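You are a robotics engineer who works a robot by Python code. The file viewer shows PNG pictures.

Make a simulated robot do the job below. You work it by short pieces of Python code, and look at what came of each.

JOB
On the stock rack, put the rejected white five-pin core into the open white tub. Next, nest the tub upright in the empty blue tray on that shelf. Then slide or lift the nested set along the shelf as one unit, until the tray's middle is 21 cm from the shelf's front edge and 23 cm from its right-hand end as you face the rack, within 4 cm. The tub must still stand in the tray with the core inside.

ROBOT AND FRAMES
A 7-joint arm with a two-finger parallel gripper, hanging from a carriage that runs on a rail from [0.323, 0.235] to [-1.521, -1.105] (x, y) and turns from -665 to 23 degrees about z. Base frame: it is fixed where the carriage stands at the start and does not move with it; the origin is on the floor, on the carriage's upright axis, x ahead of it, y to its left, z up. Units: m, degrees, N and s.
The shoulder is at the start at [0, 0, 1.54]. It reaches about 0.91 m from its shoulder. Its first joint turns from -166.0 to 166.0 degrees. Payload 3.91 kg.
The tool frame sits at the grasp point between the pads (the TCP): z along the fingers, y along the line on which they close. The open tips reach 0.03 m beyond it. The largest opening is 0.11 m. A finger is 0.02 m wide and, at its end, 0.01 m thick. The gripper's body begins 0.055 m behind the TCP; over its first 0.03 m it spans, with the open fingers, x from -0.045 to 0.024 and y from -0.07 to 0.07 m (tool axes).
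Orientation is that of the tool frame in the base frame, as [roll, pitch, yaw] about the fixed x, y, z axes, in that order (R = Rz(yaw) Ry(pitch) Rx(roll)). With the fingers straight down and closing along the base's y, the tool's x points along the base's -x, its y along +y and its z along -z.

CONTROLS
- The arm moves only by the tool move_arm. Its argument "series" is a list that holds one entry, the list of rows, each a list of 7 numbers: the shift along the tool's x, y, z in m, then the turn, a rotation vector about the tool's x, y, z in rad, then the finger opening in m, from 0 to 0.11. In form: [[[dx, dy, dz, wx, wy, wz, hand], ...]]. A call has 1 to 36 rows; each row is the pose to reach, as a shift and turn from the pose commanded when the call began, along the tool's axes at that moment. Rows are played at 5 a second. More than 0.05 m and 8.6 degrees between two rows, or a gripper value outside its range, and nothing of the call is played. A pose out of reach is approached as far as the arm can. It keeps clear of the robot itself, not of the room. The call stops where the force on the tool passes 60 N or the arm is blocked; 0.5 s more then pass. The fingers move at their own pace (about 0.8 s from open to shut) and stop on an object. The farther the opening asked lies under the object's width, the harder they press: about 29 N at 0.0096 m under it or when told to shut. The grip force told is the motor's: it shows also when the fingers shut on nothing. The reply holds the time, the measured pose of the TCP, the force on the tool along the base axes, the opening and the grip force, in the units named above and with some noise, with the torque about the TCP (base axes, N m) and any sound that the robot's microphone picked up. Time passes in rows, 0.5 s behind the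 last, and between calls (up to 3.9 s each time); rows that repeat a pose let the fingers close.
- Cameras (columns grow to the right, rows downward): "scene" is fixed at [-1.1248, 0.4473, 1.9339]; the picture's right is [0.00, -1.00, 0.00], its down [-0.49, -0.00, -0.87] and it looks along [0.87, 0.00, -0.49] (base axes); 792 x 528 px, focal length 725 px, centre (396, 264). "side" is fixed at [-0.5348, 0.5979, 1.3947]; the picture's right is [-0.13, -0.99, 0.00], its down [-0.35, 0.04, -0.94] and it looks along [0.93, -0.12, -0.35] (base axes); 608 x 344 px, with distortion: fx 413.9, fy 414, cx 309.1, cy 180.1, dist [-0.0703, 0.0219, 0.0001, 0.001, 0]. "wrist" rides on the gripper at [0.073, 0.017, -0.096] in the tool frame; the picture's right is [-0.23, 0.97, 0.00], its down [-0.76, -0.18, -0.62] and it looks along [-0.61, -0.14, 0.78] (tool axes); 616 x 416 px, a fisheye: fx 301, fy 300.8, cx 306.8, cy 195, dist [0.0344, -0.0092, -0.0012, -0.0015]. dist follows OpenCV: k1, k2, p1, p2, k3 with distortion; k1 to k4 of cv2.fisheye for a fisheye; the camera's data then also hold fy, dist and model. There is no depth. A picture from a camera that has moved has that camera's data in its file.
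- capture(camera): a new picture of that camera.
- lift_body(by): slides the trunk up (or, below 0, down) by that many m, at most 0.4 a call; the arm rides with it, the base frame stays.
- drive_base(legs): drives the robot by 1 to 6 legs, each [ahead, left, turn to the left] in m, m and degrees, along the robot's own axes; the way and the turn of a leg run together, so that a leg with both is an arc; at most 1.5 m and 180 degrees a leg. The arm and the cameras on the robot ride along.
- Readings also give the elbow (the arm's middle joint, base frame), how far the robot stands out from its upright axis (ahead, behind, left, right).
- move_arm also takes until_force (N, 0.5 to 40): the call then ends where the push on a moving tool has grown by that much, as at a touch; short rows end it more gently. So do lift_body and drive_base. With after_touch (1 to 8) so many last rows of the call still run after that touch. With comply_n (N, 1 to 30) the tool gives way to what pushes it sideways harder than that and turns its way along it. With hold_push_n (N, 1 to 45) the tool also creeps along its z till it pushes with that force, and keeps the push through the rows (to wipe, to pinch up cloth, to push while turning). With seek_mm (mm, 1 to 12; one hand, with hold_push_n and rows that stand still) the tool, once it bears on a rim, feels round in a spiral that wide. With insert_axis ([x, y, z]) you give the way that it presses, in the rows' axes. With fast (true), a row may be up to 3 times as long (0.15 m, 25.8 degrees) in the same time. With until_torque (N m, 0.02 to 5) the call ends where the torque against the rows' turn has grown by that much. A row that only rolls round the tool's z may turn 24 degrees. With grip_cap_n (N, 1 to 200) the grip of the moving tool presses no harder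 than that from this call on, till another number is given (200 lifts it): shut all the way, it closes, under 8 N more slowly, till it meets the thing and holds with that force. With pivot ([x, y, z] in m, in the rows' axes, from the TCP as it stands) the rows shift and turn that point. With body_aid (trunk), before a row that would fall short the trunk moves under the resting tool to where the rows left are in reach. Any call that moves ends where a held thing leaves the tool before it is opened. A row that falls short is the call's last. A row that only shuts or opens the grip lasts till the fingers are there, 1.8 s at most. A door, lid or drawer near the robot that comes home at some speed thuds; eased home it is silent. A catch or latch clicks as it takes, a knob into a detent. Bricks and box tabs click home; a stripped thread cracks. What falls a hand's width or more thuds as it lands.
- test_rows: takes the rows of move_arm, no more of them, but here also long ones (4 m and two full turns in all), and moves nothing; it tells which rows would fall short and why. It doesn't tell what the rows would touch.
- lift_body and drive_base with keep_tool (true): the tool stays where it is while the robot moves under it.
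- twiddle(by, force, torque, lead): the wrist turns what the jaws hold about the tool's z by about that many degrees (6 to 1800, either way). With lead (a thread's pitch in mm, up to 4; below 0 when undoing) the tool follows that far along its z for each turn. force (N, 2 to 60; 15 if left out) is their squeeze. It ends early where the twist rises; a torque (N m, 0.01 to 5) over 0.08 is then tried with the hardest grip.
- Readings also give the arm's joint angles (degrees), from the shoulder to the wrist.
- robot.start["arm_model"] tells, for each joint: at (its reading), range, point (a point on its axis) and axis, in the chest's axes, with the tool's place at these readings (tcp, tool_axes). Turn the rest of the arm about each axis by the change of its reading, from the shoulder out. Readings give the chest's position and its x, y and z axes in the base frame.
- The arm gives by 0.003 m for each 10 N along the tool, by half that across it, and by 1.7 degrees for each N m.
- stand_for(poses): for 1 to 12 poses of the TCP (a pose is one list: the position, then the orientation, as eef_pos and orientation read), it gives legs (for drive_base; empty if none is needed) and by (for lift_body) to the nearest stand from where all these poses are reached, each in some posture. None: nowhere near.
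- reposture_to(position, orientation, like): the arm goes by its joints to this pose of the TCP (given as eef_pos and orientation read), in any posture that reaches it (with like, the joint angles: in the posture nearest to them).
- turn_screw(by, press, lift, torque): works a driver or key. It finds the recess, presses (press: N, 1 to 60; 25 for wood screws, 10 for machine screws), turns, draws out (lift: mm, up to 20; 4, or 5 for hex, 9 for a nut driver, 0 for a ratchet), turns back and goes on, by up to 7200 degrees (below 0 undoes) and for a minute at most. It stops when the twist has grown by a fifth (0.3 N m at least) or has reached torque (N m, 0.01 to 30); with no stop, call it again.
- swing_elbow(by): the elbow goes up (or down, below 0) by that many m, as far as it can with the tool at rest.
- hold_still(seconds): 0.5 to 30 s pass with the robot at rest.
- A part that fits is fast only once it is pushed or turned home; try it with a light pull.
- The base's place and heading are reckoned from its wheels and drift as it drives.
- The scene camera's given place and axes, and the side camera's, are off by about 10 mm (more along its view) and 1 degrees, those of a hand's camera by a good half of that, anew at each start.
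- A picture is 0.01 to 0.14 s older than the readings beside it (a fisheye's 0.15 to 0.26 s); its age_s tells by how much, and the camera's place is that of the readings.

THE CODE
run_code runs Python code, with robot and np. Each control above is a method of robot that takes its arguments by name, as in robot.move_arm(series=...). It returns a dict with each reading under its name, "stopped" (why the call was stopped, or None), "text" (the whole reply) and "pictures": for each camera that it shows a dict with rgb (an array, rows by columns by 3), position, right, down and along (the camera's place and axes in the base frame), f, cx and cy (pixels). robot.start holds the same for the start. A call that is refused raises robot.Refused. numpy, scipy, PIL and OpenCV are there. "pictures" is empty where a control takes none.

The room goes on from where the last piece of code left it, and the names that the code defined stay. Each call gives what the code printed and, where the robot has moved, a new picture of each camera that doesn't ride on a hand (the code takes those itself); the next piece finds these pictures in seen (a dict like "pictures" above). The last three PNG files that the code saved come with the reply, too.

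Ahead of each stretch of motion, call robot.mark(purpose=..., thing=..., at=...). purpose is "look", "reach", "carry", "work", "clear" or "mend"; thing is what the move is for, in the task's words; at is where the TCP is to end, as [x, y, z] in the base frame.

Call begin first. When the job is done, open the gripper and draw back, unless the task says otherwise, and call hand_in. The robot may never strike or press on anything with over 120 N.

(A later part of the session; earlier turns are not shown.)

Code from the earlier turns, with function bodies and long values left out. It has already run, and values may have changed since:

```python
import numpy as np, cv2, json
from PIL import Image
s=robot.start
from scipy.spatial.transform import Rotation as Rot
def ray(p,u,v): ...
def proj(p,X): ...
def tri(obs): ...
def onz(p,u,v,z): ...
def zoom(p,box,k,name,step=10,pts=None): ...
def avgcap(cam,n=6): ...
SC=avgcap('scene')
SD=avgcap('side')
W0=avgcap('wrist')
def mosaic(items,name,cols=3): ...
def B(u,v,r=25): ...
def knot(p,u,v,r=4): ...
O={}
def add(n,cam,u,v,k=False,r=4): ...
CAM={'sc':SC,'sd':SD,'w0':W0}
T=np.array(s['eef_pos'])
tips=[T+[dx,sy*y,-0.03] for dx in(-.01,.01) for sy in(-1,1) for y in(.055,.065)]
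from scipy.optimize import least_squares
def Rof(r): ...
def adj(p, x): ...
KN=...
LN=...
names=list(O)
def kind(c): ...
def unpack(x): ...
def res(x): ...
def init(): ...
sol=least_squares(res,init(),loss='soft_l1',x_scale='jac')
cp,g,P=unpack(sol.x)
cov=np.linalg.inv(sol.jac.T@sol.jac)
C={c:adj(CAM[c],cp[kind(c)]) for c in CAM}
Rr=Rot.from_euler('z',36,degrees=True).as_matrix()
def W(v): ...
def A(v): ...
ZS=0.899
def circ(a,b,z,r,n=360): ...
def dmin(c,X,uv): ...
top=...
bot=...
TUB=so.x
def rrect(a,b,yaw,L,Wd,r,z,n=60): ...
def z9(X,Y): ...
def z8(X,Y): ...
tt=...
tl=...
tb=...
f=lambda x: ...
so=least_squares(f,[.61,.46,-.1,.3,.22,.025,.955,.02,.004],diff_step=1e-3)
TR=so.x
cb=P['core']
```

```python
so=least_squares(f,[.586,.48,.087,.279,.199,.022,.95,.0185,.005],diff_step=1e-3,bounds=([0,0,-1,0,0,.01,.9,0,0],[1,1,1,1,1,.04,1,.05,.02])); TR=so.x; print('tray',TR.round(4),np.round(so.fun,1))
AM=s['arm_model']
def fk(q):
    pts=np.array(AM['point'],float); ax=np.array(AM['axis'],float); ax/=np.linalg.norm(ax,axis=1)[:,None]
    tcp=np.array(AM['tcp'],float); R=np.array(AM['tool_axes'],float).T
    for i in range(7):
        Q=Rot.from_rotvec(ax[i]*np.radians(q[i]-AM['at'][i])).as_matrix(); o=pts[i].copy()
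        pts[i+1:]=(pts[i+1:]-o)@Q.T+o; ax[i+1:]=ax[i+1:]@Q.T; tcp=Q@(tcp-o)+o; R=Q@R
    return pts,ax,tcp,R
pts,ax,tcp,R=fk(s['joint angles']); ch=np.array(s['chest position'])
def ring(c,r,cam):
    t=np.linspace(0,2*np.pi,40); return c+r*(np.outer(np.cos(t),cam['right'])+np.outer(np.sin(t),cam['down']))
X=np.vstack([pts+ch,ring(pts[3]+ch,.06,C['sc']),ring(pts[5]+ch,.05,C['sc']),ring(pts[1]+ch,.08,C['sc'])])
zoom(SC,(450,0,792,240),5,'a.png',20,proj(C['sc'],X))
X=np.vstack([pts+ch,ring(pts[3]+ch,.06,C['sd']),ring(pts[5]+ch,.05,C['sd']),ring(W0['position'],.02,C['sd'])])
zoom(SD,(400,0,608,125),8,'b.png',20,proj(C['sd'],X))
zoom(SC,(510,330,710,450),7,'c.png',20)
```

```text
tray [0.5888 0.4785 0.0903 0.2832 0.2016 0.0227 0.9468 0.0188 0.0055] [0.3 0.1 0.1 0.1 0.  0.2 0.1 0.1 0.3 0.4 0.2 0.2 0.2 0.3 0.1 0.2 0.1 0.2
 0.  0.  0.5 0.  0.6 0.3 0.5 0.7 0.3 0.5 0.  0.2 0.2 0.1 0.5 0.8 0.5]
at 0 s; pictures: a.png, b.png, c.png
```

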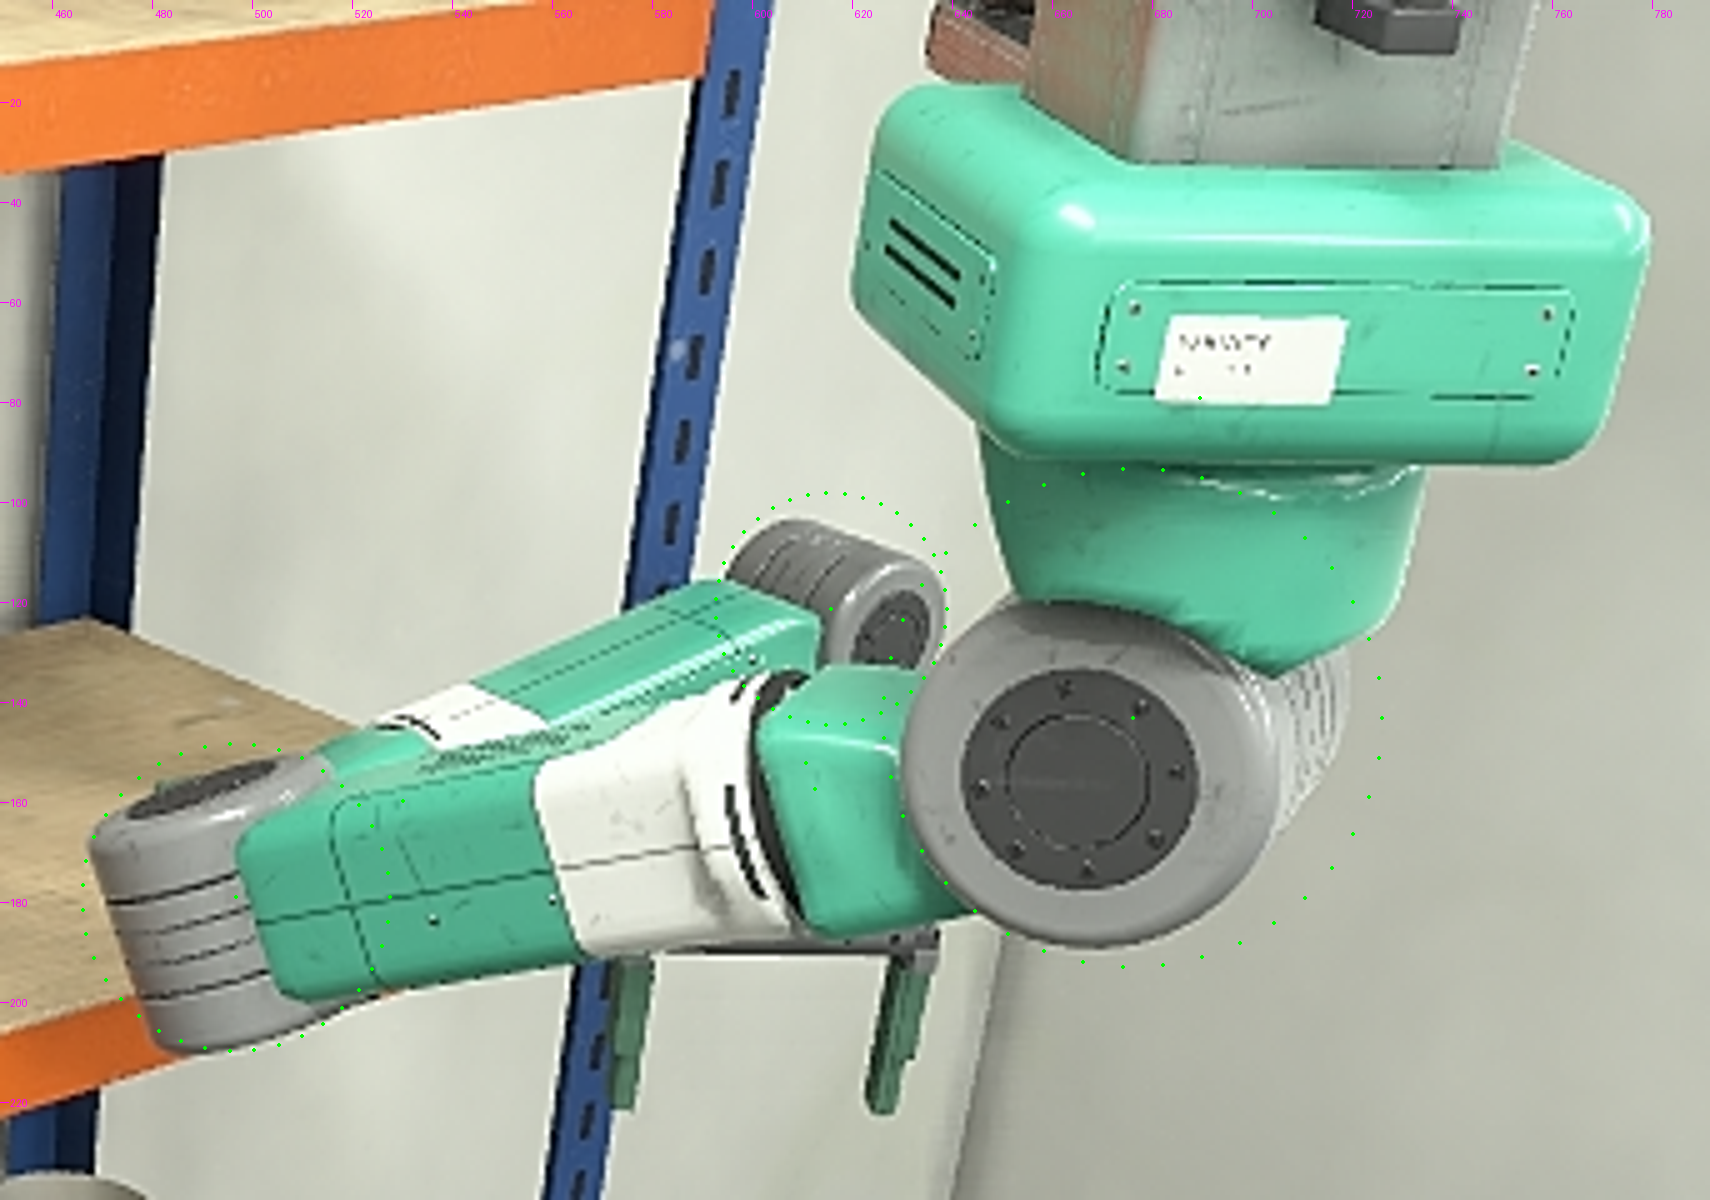

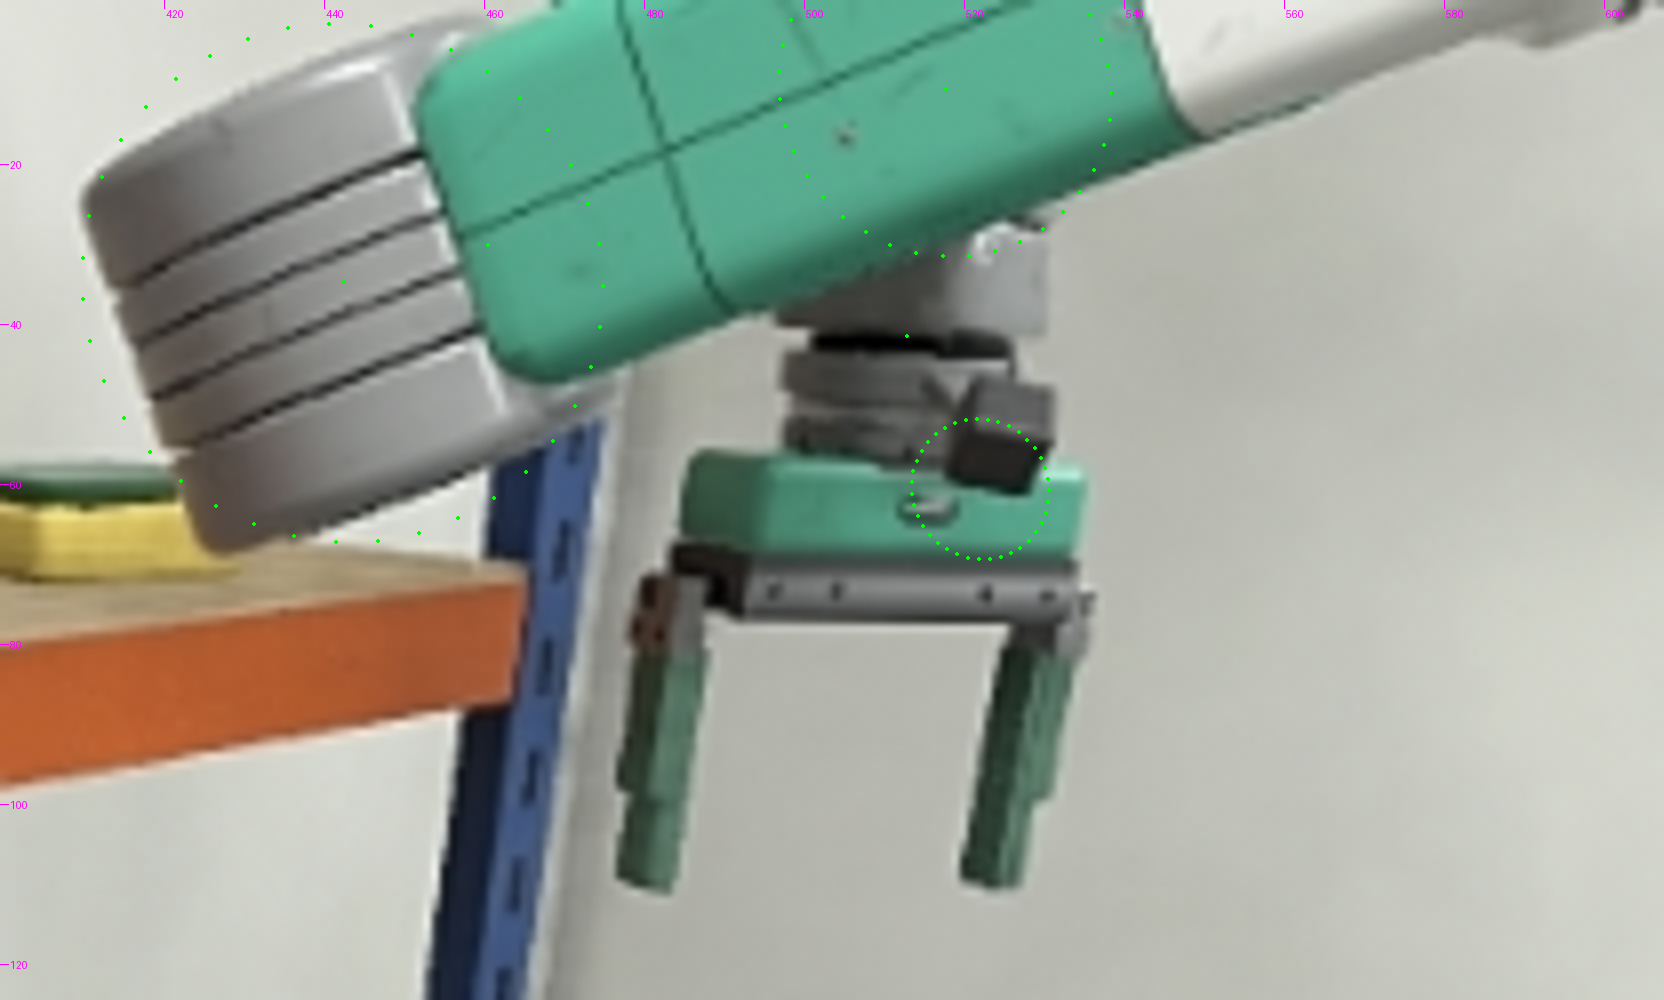

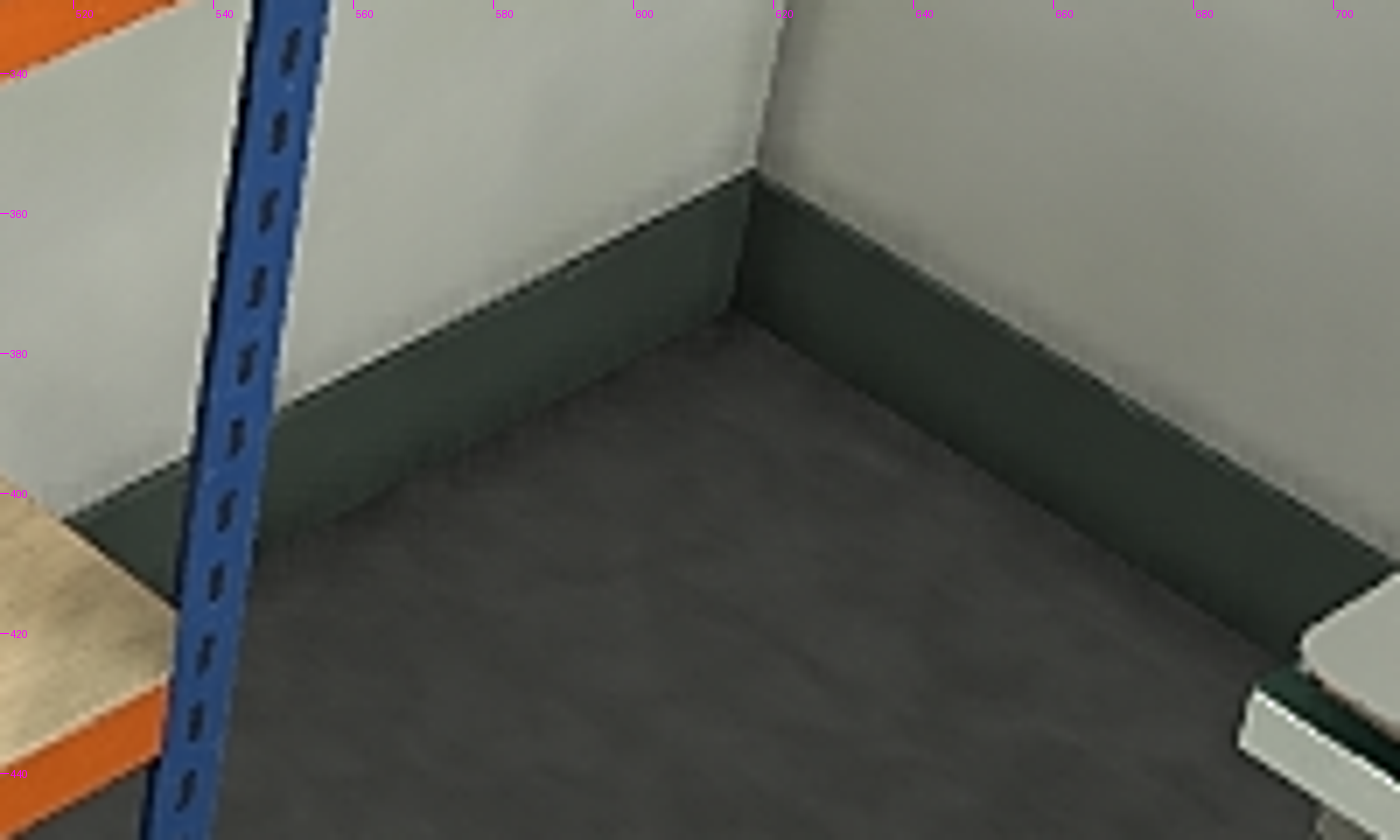

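```python
print('wall',A(onz(C['sc'],613.5,374,0)),A(onz(C['sc'],552,406.5,0)),'table',A(onz(C['sc'],687,432,.75)),A(onz(C['sc'],687,432,.9)))
from scipy.interpolate import PchipInterpolator, CubicSpline
def Rt(yaw,pitch):
    y_,p_=np.radians([yaw,pitch]); z=np.array([np.cos(p_)*np.cos(y_),np.cos(p_)*np.sin(y_),-np.sin(p_)]); y=np.array([-np.sin(y_),np.cos(y_),0])
    return Rr@np.stack([np.cross(y,z),y,z],1)
# a pose: [a,b,z,yaw,pitch,grip] in the rack's frame
def path(wps,v=.16,w=30,minrows=3):
    wps=np.array(wps,float); d=np.diff(wps,axis=0)
    dt=np.maximum.reduce([np.linalg.norm(d[:,:3],axis=1)/v,np.hypot(d[:,3],d[:,4])/w,np.full(len(d),.05)])
    t=np.r_[0,np.cumsum(dt)]; sp=PchipInterpolator(t,wps)
    n=max(minrows,int(np.ceil(t[-1]*5))+2)
    vel=np.minimum(1,np.minimum(np.arange(1,n+1),np.arange(n,0,-1))/3.)
    return sp(np.cumsum(vel)/vel.sum()*t[-1])
def rows(cur,ps):
    R0=Rt(cur[3],cur[4]); out=[]
    for q in ps:
        out.append([*map(float,R0.T@W(q[:3]-np.array(cur[:3]))),*map(float,Rot.from_matrix(R0.T@Rt(q[3],q[4])).as_rotvec()),float(np.clip(q[5],0,.11))])
    return out
def ik(q,pos,R):
    q=np.array(q,float)
    for _ in range(30):
        pts,ax,tcp,Rc=fk(q); e=np.r_[pos-tcp,Rot.from_matrix(R@Rc.T).as_rotvec()]
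        if np.linalg.norm(e)<1e-4: break
        J=np.vstack([np.cross(ax,tcp-pts).T,ax.T]); q+=np.degrees(J.T@np.linalg.solve(J@J.T+1e-5*np.eye(6),e))
    return q
BOX={'shelf':([.429,-.294,.859],[.84,.591,.899]),'upper':([.429,-.294,1.254],[.84,.591,1.294]),'pFR':([.427,-.296,0],[.463,-.261,2]),'pFL':([.427,.557,0],[.463,.593,2]),'pBR':([.807,-.296,0],[.842,-.261,2]),'pBL':([.807,.557,0],[.842,.593,2]),'wall':([.86,-2,0],[1,2,2])}
def bd(X,b): return np.linalg.norm(np.maximum(0,np.maximum(np.array(b[0])-X,X-np.array(b[1]))),axis=1)
BODY=np.array([[x,y,z] for x in(-.045,-.01,.024) for y in np.linspace(-.07,.07,9) for z in(-.055,-.08,-.105)])
def clear(q,ch):
    pts,ax,tcp,R=fk(q); pts=A(pts+ch); parts={'upper':(np.linspace(pts[1],pts[3],10),.055),'elbow':(pts[3:4],.062),'fore':(np.linspace(pts[3],pts[5],14),.043),'wrist':(pts[5:7],.045),'body':(A(BODY@R.T+tcp+ch),0),'cam':(A(np.array([[.08,.019,-.105]])@R.T+tcp+ch),.022)}
    return sorted([(round(float((bd(X,b)-r).min()),3),n,k) for n,(X,r) in parts.items() for k,b in BOX.items()])[:2],pts
def sim(q,ch,ps,every=4):
    for i,p_ in enumerate(ps):
        q=ik(q,W(p_[:3])-ch,Rt(p_[3],p_[4])); c,pts=clear(q,ch)
        if i%every==0 or i==len(ps)-1: print(i,np.round(p_,3),q.round(0),'el',pts[3].round(2),'wr',pts[5].round(2),c)
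    return q
np.set_printoptions(suppress=True,linewidth=250)
ch1=np.array([0,0,1.2]); c0=[*A(T)[:2],.9,-36,90,.11]
ps=path([c0,[.37,-.14,.975,-22,68,.09],[.47,.02,.995,-8,58,.07],[.58,.113,.995,0,58,.06]]); q=sim(s['joint angles'],ch1,ps,2)
ch2=ch1+W([.12,0,0]); print()
ps=path([[.70,.113,.995,0,58,.06],[.806,.113,.975,0,60,.06]]); q=sim(q,ch2,ps)
ps=path([ps[-1],[.79,.1,1.01,0,58,0],[.70,-.05,1.07,-10,35,0],[.67,-.18,1.07,-15,35,0],[.70,-.19,.977,-15,60,0]]); q=sim(q,ch2,ps)
ps=path([ps[-1],[.66,-.19,1.05,-15,40,0],[.68,-.235,1.0,-15,38,0],[.66,-.1,1.06,-10,38,0],[.59,.43,1.065,5,38,0],[.59,.43,1.0,5,38,0]]); q=sim(q,ch2,ps)
ps=path([ps[-1],[.53,.38,.95,5,58,0],[.58,-.16,.95,5,58,0]]); q=sim(q,ch2,ps)
```

```text
wall [ 0.8519863  -1.24201954  0.        ] [ 0.85212541 -0.86233223  0.        ] table [ 0.02133414 -0.32805257  0.75      ] [-0.06319632 -0.1564411   0.9       ]
0 [  0.319  -0.25    0.907 -34.972  88.109   0.109] [ -60.   65.   90.  121.  -67. -101.  -60.] el [0.31 0.1  1.05] wr [ 0.31 -0.25  1.11] [(0.052, 'body', 'pFR'), (0.067, 'wrist', 'pFR')]
2 [  0.335  -0.211   0.939 -29.99   79.214   0.101] [ -69.   67.   89.  130.  -62. -100.  -63.] el [0.3  0.15 1.06] wr [ 0.3  -0.19  1.14] [(0.071, 'body', 'pFR'), (0.085, 'wrist', 'pFR')]
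4 [  0.358  -0.163   0.967 -24.432  70.743   0.093] [-79.  68.  88. 137. -58. -99. -63.] el [0.27 0.2  1.07] wr [ 0.3  -0.14  1.16] [(0.079, 'body', 'pFR'), (0.115, 'wrist', 'pFR')]
6 [  0.384  -0.113   0.98  -19.396  65.501   0.086] [-88.  68.  88. 139. -55. -96. -60.] el [0.23 0.24 1.07] wr [ 0.3  -0.09  1.17] [(0.09, 'body', 'pFR'), (0.107, 'wrist', 'upper')]
8 [  0.414  -0.06    0.989 -14.719  61.279   0.079] [-97.  69.  87. 138. -53. -92. -55.] el [0.19 0.27 1.07] wr [ 0.32 -0.04  1.17] [(0.095, 'wrist', 'upper'), (0.097, 'fore', 'upper')]
10 [  0.447  -0.009   0.994 -10.423  58.535   0.073] [-103.   69.   86.  134.  -52.  -88.  -50.] el [0.16 0.29 1.07] wr [0.34 0.01 1.17] [(0.077, 'wrist', 'upper'), (0.079, 'fore', 'upper')]
12 [ 0.485  0.037  0.995 -6.56  58.     0.068] [-105.   69.   84.  127.  -53.  -85.  -46.] el [0.15 0.3  1.08] wr [0.38 0.05 1.17] [(0.055, 'wrist', 'upper'), (0.057, 'fore', 'upper')]
14 [ 0.53   0.077  0.995 -3.084 58.     0.064] [-104.   70.   82.  117.  -54.  -82.  -41.] el [0.16 0.3  1.09] wr [0.42 0.08 1.17] [(0.04, 'wrist', 'upper'), (0.042, 'fore', 'upper')]
16 [ 0.571  0.107  0.995 -0.485 58.     0.061] [-101.   72.   80.  107.  -55.  -79.  -38.] el [0.18 0.29 1.09] wr [0.46 0.11 1.17] [(0.04, 'wrist', 'upper'), (0.042, 'fore', 'upper')]
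17 [ 0.58   0.113  0.995 -0.    58.     0.06 ] [-100.   72.   80.  105.  -55.  -78.  -37.] el [0.18 0.29 1.1 ] wr [0.47 0.11 1.17] [(0.04, 'wrist', 'upper'), (0.042, 'fore', 'upper')]

0 [ 0.709  0.113  0.993  0.    58.167  0.06 ] [-99.  72.  80. 103. -55. -78. -36.] el [0.31 0.29 1.1 ] wr [0.6  0.11 1.17] [(0.041, 'wrist', 'upper'), (0.043, 'fore', 'upper')]
4 [ 0.797  0.113  0.977  0.    59.833  0.06 ] [-85.  74.  78.  79. -58. -72. -28.] el [0.37 0.24 1.11] wr [0.69 0.11 1.15] [(0.052, 'body', 'wall'), (0.055, 'wrist', 'upper')]
5 [ 0.806  0.113  0.975  0.    60.     0.06 ] [-84.  75.  77.  76. -59. -71. -27.] el [0.38 0.23 1.11] wr [0.7  0.11 1.15] [(0.043, 'body', 'wall'), (0.056, 'wrist', 'upper')]
0 [ 0.802  0.11   0.985  0.    59.602  0.04 ] [-84.  75.  77.  78. -59. -72. -28.] el [0.38 0.23 1.12] wr [0.7  0.11 1.16] [(0.047, 'body', 'wall'), (0.047, 'wrist', 'upper')]
4 [ 0.748  0.045  1.048 -3.298 46.725  0.   ] [-91.  74.  77. 104. -49. -73. -42.] el [0.35 0.26 1.11] wr [0.61 0.05 1.2 ] [(0.011, 'wrist', 'upper'), (0.013, 'fore', 'upper')]
8 [  0.694  -0.071   1.07  -10.967  35.      0.   ] [-88.  71.  80. 121. -34. -74. -53.] el [0.36 0.24 1.09] wr [ 0.53 -0.04  1.19] [(0.021, 'wrist', 'upper'), (0.023, 'fore', 'upper')]
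12 [  0.67   -0.181   1.069 -15.     35.216   0.   ] [-74.  71.  80. 121. -30. -80. -61.] el [0.41 0.18 1.09] wr [ 0.51 -0.14  1.19] [(0.022, 'wrist', 'upper'), (0.024, 'fore', 'upper')]
16 [  0.696  -0.19    0.988 -15.     57.121   0.   ] [-67.  72.  81. 103. -48. -83. -52.] el [0.43 0.14 1.09] wr [ 0.59 -0.16  1.16] [(0.049, 'wrist', 'upper'), (0.051, 'fore', 'upper')]
17 [  0.7    -0.19    0.977 -15.     60.      0.   ] [-65.  72.  81.  99. -50. -83. -51.] el [0.43 0.13 1.09] wr [ 0.6  -0.16  1.15] [(0.054, 'wrist', 'upper'), (0.056, 'fore', 'upper')]
0 [  0.692  -0.19    0.992 -15.     57.044   0.   ] [-67.  72.  80. 103. -48. -83. -53.] el [0.43 0.14 1.1 ] wr [ 0.58 -0.16  1.16] [(0.045, 'wrist', 'upper'), (0.047, 'fore', 'upper')]
4 [  0.664  -0.2     1.039 -15.     39.084   0.   ] [-71.  71.  83. 118. -31. -81. -62.] el [0.42 0.17 1.09] wr [ 0.51 -0.16  1.17] [(0.04, 'wrist', 'upper'), (0.042, 'fore', 'upper')]
8 [  0.672  -0.181   1.032 -12.91   38.      0.   ] [-74.  70.  84. 119. -28. -80. -63.] el [0.41 0.18 1.08] wr [ 0.51 -0.14  1.16] [(0.051, 'wrist', 'upper'), (0.053, 'fore', 'upper')]
12 [ 0.652 -0.04   1.061 -8.109 38.     0.   ] [-95.  71.  82. 128. -36. -78. -56.] el [0.33 0.27 1.09] wr [ 0.49 -0.02  1.19] [(0.022, 'wrist', 'upper'), (0.024, 'fore', 'upper')]
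16 [ 0.63   0.12   1.063 -3.406 38.     0.   ] [-118.   70.   81.  128.  -46.  -68.  -41.] el [0.2  0.33 1.09] wr [0.47 0.13 1.19] [(0.02, 'wrist', 'upper'), (0.022, 'fore', 'upper')]
20 [ 0.609  0.282  1.064  1.056 38.     0.   ] [-132.   72.   80.  117.  -61.  -57.  -21.] el [0.12 0.34 1.1 ] wr [0.45 0.28 1.19] [(0.018, 'wrist', 'upper'), (0.02, 'fore', 'upper')]
24 [ 0.594  0.399  1.065  4.186 38.     0.   ] [-136.   74.   77.  102.  -73.  -53.   -4.] el [0.1  0.35 1.11] wr [0.43 0.39 1.19] [(0.018, 'wrist', 'upper'), (0.02, 'fore', 'upper')]
28 [ 0.59   0.43   1.041  5.    38.     0.   ] [-136.   72.   78.   97.  -75.  -51.    2.] el [0.1  0.34 1.1 ] wr [0.43 0.42 1.17] [(0.042, 'wrist', 'upper'), (0.044, 'fore', 'upper')]
30 [ 0.59  0.43  1.    5.   38.    0.  ] [-136.   69.   81.   96.  -72.  -49.    4.] el [0.1  0.33 1.08] wr [0.43 0.42 1.13] [(0.07, 'body', 'pFL'), (0.081, 'cam', 'shelf')]
0 [ 0.583  0.426  0.994  5.    40.359  0.   ] [-137.   69.   82.   97.  -72.  -51.    3.] el [0.09 0.34 1.08] wr [0.43 0.41 1.13] [(0.072, 'body', 'pFL'), (0.08, 'cam', 'shelf')]
4 [ 0.53  0.37  0.95  5.   58.    0.  ] [-140.   73.   89.  107.  -70.  -64.   -8.] el [0.08 0.34 1.1 ] wr [0.42 0.36 1.12] [(0.078, 'cam', 'shelf'), (0.085, 'body', 'shelf')]
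8 [ 0.531  0.283  0.95   5.    58.     0.   ] [-138.   72.   92.  120.  -61.  -68.  -23.] el [0.08 0.34 1.09] wr [0.42 0.27 1.12] [(0.078, 'cam', 'shelf'), (0.085, 'body', 'shelf')]
12 [ 0.536  0.174  0.95   5.    58.     0.   ] [-131.   70.   94.  131.  -51.  -76.  -41.] el [0.13 0.33 1.07] wr [0.43 0.16 1.12] [(0.077, 'cam', 'shelf'), (0.085, 'body', 'shelf')]
16 [ 0.548  0.041  0.95   5.    58.     0.   ] [-111.   66.   95.  136.  -41.  -89.  -61.] el [0.24 0.3  1.05] wr [0.44 0.03 1.12] [(0.076, 'cam', 'shelf'), (0.085, 'body', 'shelf')]
20 [ 0.572 -0.116  0.95   5.    58.     0.   ] [ -81.   64.   90.  128.  -36. -101.  -77.] el [0.37 0.2  1.04] wr [ 0.46 -0.13  1.12] [(0.076, 'cam', 'shelf'), (0.079, 'body', 'pFR')]
22 [ 0.58 -0.16  0.95  5.   58.    0.  ] [ -72.   64.   88.  123.  -36. -103.  -80.] el [0.4  0.16 1.04] wr [ 0.47 -0.17  1.12] [(0.047, 'wrist', 'pFR'), (0.049, 'fore', 'pFR')]
at 0 s; pictures: none, as the robot has not moved
```

```python
def rep(r):
    R=Rr.T@Rof(r); z=R[:,2]
    print('t',r['t'],'tcp',A(r['eef_pos']).round(4),'yaw %.1f pitch %.1f'%(np.degrees(np.arctan2(-R[0,1],R[1,1])),np.degrees(np.arcsin(-np.clip(z[2],-1,1)))),'F',A(r['wrist_force']).round(1),'T',A(r['torque']).round(2),'grip',r['grip_width'],r['grip_force'],'stopped',r['stopped'])
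    print('  q',r['joint angles'],'el',A(r['elbow']).round(3),'chest',A(r['chest position']).round(4),clear(r['joint angles'],np.array(r['chest position']))[0])
    ex=[l for l in r['text'].split('\n') if l.split(':')[0] not in s]
    if ex: print('  ',ex)
def go(wps,v=.16,w=30,hold=0,**k):
    global cur,last
    ps=path([cur]+list(wps),v,w); ps=np.vstack([ps]+[ps[-1:]]*hold)
    last=robot.move_arm(series=[rows(cur,ps)],**k); cur=list(ps[-1]); rep(last); return last
robot.mark(purpose='reach',thing='white five-pin core',at=W([.806,.113,.972]).tolist())
r=robot.lift_body(by=-0.33); rep(r)
cur=[*A(T)[:2],1.24-.33,-36,90,.11]
if r['stopped'] is None:
    r=go([[.37,-.14,.975,-22,68,.09],[.47,.02,.99,-8,59,.07],[.58,.113,.99,0,58,.06]])
    print(r['pictures'].keys())
    W1=avgcap('wrist',4); Image.fromarray(W1['rgb']).resize((1232,832),Image.BICUBIC).save('a.png')
```

```text
t 4.5 tcp [ 0.3154 -0.257   0.9109] yaw -36.0 pitch 90.0 F [-1.   1.3 -0.2] T [-0.02  0.03 -0.04] grip 0.1101 0.1 stopped None
  q [-57.7, 65.1, 90.4, 119.3, -67.8, -101.6, -59.4] el [0.313 0.087 1.06 ] chest [-0.0005 -0.      1.212 ] [(0.048, 'body', 'pFR'), (0.067, 'wrist', 'pFR')]
t 8.3 tcp [0.5798 0.112  0.9888] yaw 0.1 pitch 58.0 F [ 0.   0.  -0.5] T [0.03 0.   0.03] grip 0.0606 0.0 stopped None
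  q [-100.6, 73.0, 83.1, 104.9, -55.4, -75.3, -38.6] el [0.18  0.294 1.108] chest [0.0001 0.0015 1.2088] [(0.045, 'wrist', 'upper'), (0.047, 'fore', 'upper')]
   ["joints allow a turn about the tool's z of: [230.0, -260.0]"]
dict_keys([])
at 8 s; pictures: scene, side, a.png
```

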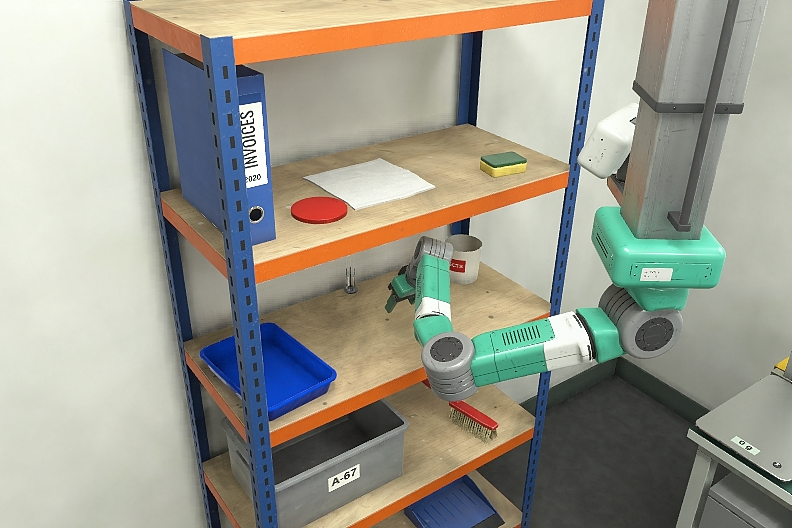

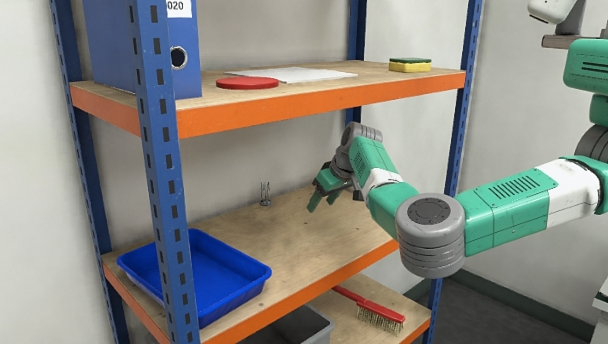

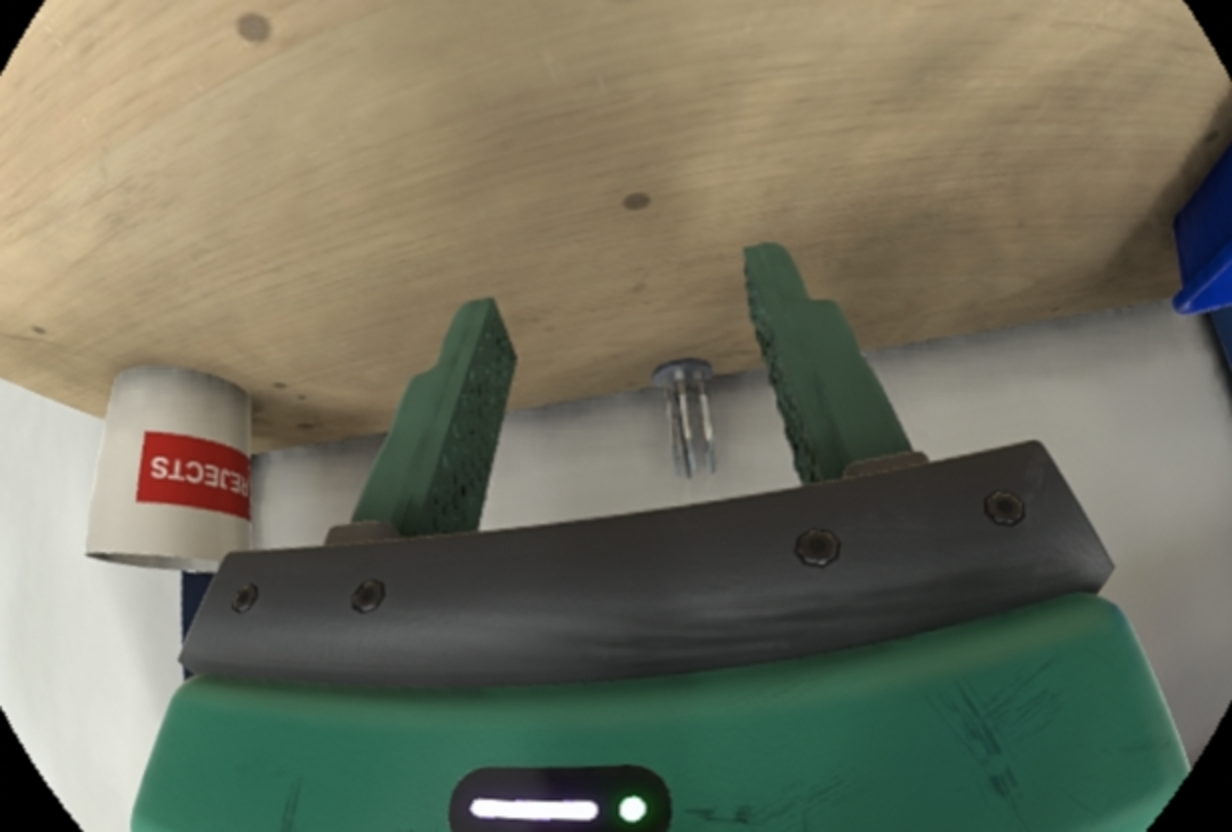

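```python
def avgcap(cam,n=6):
    ps=[robot.capture(camera=cam)['pictures'][cam] for _ in range(n)]
    q=dict(ps[-1]); q['rgb']=np.mean([x['rgb'].astype(float) for x in ps],0).round().astype(np.uint8)
    for k in('position','right','down','along'): q[k]=np.mean([x[k] for x in ps],0)
    q['sd']=np.std([x['position'] for x in ps],0)
    return q
W1=avgcap('wrist'); print(W1['sd'],W1['position'])
print('head',A(tri([(C['sc'],579,162),(C['sd'],528,8)])[0]))
c1=adj(W1,cp['w'])
for n in names:
    if n[0]=='k' or n=='core': print(n,proj(c1,W(P[n])).round(1))
X=np.vstack([circ(*TUB[:4],40),circ(TUB[0],TUB[1],ZS,TUB[4],40),circ(cb[0],cb[1],ZS,.02,20),W([P[n] for n in names if n[0]=='k']),W([[.84,b,ZS] for b in np.linspace(-.29,.59,40)]),rrect(*TR[:7],n=4)])
zoom(W1,(0,0,616,300),3,'a.png',20,proj(c1,X))
zoom(W1,(305,165,385,250),12,'b.png')
```

```text
[0. 0. 0.] [0.3014 0.3792 1.0334]
head [ 0.20624391 -0.01893049  1.43976389]
kA [[312.9 102.8]]
kB [[115.5  16.4]]
kC [[-36.7  95.4]]
kD [[ 13.4 168.3]]
kE [[134.4 195.9]]
kF [[149.1 215.8]]
kG [[210.8 199.5]]
kH [[681.5 -64.1]]
core [[338.3 188.8]]
kI [[708.9  33. ]]
at 8 s; pictures: a.png, b.png
```

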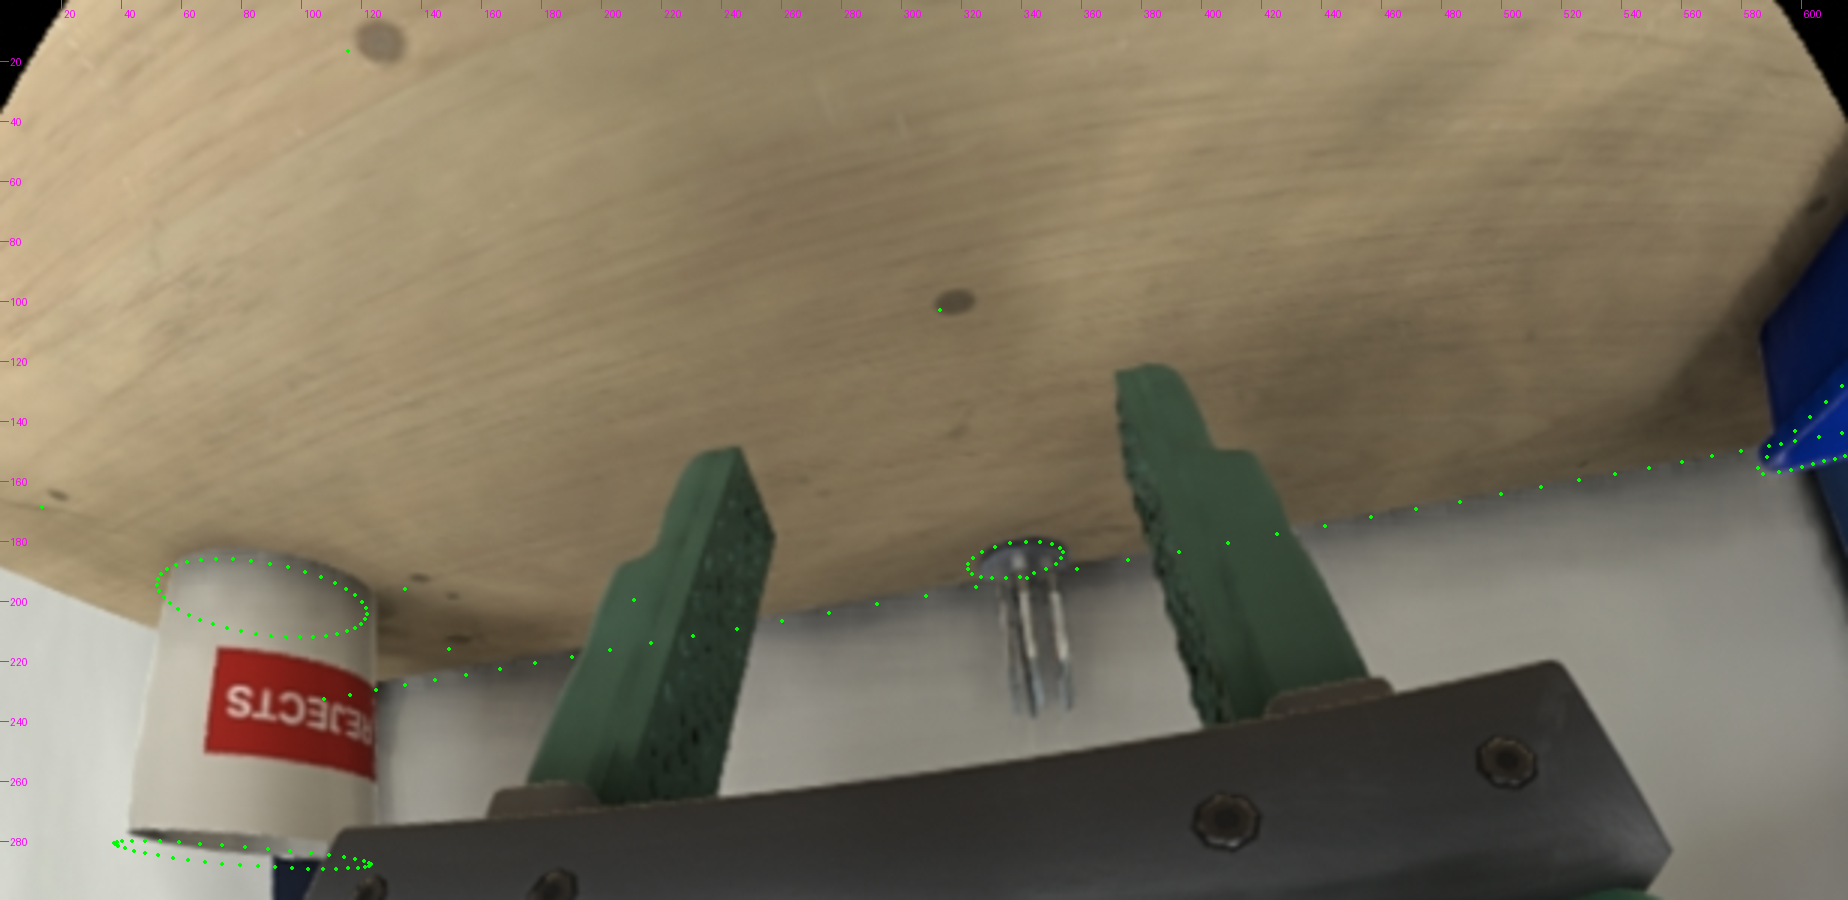

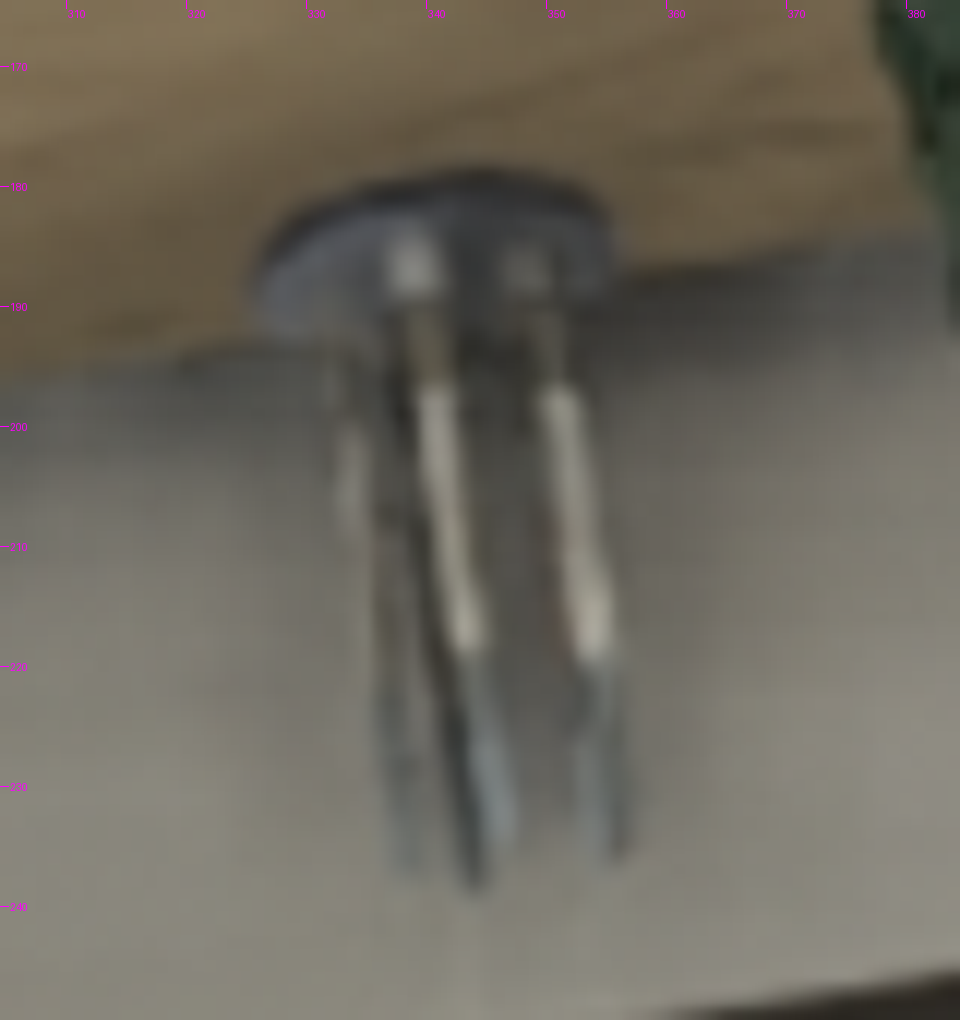

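```python
CAM['w1']=W1
add('kA','w1',317.7,100);add('kB','w1',126.3,13.3);add('kD','w1',19,164.3,True,5);add('kE','w1',139.5,192,True,5);add('kF','w1',152.5,212.3,True,5);add('core','w1',340.8,187.5)
def toolpt(p,v):
    # a point given in tool axes, by the camera's nominal mount
    M0=np.stack([W0['right'],W0['down'],W0['along']],1); M=np.stack([p['right'],p['down'],p['along']],1)
    X0=T+Rof(s)@np.array(v,float).T if np.ndim(v)==1 else T+np.array(v,float)@Rof(s).T
    return (X0-W0['position'])@M0@M.T+p['position']
KN+=[('w1',toolpt(W1,[.01,-.0303,.03]),(246,148)),('w1',toolpt(W1,[-.01,-.0303,.03]),(258,178)),('w1',toolpt(W1,[.01,.0303,.03]),(371,123))]
LN+=[('w1','back',(126,226.5)),('w1','back',(260,205)),('w1','back',(440,173.5)),('w1','back',(580,149.5)),('w1','right',(0,189)),('w1','right',(51,208.5))]
def fit():
    global sol,cp,g,P,C,names
    names=list(O)
    sol=least_squares(res,init(),loss='soft_l1',x_scale='jac'); cp,g,P=unpack(sol.x); C={c:adj(CAM[c],cp[kind(c)]) for c in CAM}
    Ry=Rot.from_euler('z',g['yaw']).as_matrix(); P={n:A(Ry@v) for n,v in P.items()}
    print(round(sol.cost,1),{k:v.round(4) for k,v in cp.items()},{k:round(float(v),4) for k,v in g.items()},np.degrees(g['yaw'])); print('core',P['core'].round(4),'FR',P['FR'].round(4),'big',[(i,round(x,1)) for i,x in enumerate(sol.fun) if abs(x)>2])
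fit()
r=robot.drive_base(legs=[[float(.12*np.cos(np.radians(36))),float(.12*np.sin(np.radians(36))),0]]); rep(r); print(r['robot x, y, heading'])
W2=avgcap('wrist'); c2=adj(W2,cp['w']); cb=P['core']
X=np.vstack([circ(cb[0],cb[1],g['z'],.02,20),W([P[n] for n in names if n[0]=='k']),W([[g['a1'],b,g['z']] for b in np.linspace(-.29,.59,40)])])
zoom(W2,(0,0,616,300),3,'a.png',20,proj(c2,X))
u,v=proj(c2,W(cb+[0,0,.03]))[0]; zoom(W2,B(u,v,60),9,'b.png')
```

```text
25.7 {'sc': array([ 0.0002,  0.0041, -0.004 ,  0.0069, -0.0015, -0.0162]), 'sd': array([-0.0024, -0.0018, -0.0218, -0.0032,  0.0097, -0.0101]), 'w': array([-0.0002, -0.001 , -0.0013, -0.0032, -0.009 , -0.01  ])} {'yaw': 0.6295, 'a0': 0.4302, 'a1': 0.8455, 'b0': -0.2951, 'b1': 0.5975, 'z': 0.8957, 'zu': 1.2944, 'hb': 0.0402, 'pw': 0.0335} 36.06484127001381
core [0.8208 0.1172 0.8994] FR [ 0.4307 -0.2619  0.8961] big [(56, np.float64(-3.8)), (162, np.float64(-2.4)), (172, np.float64(2.1))]
t 9.4 tcp [0.7059 0.1136 0.9913] yaw 0.3 pitch 58.0 F [0.4 0.2 0.4] T [ 0.01  0.06 -0.03] grip 0.0606 0.1 stopped None
  q [-100.6, 73.0, 83.1, 104.9, -55.3, -75.3, -38.6] el [0.303 0.292 1.11 ] chest [0.1249 0.0008 1.2094] [(0.045, 'wrist', 'upper'), (0.047, 'fore', 'upper')]
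[0.0973, 0.0739, -0.2]
at 9 s; pictures: scene, side, a.png, b.png
```

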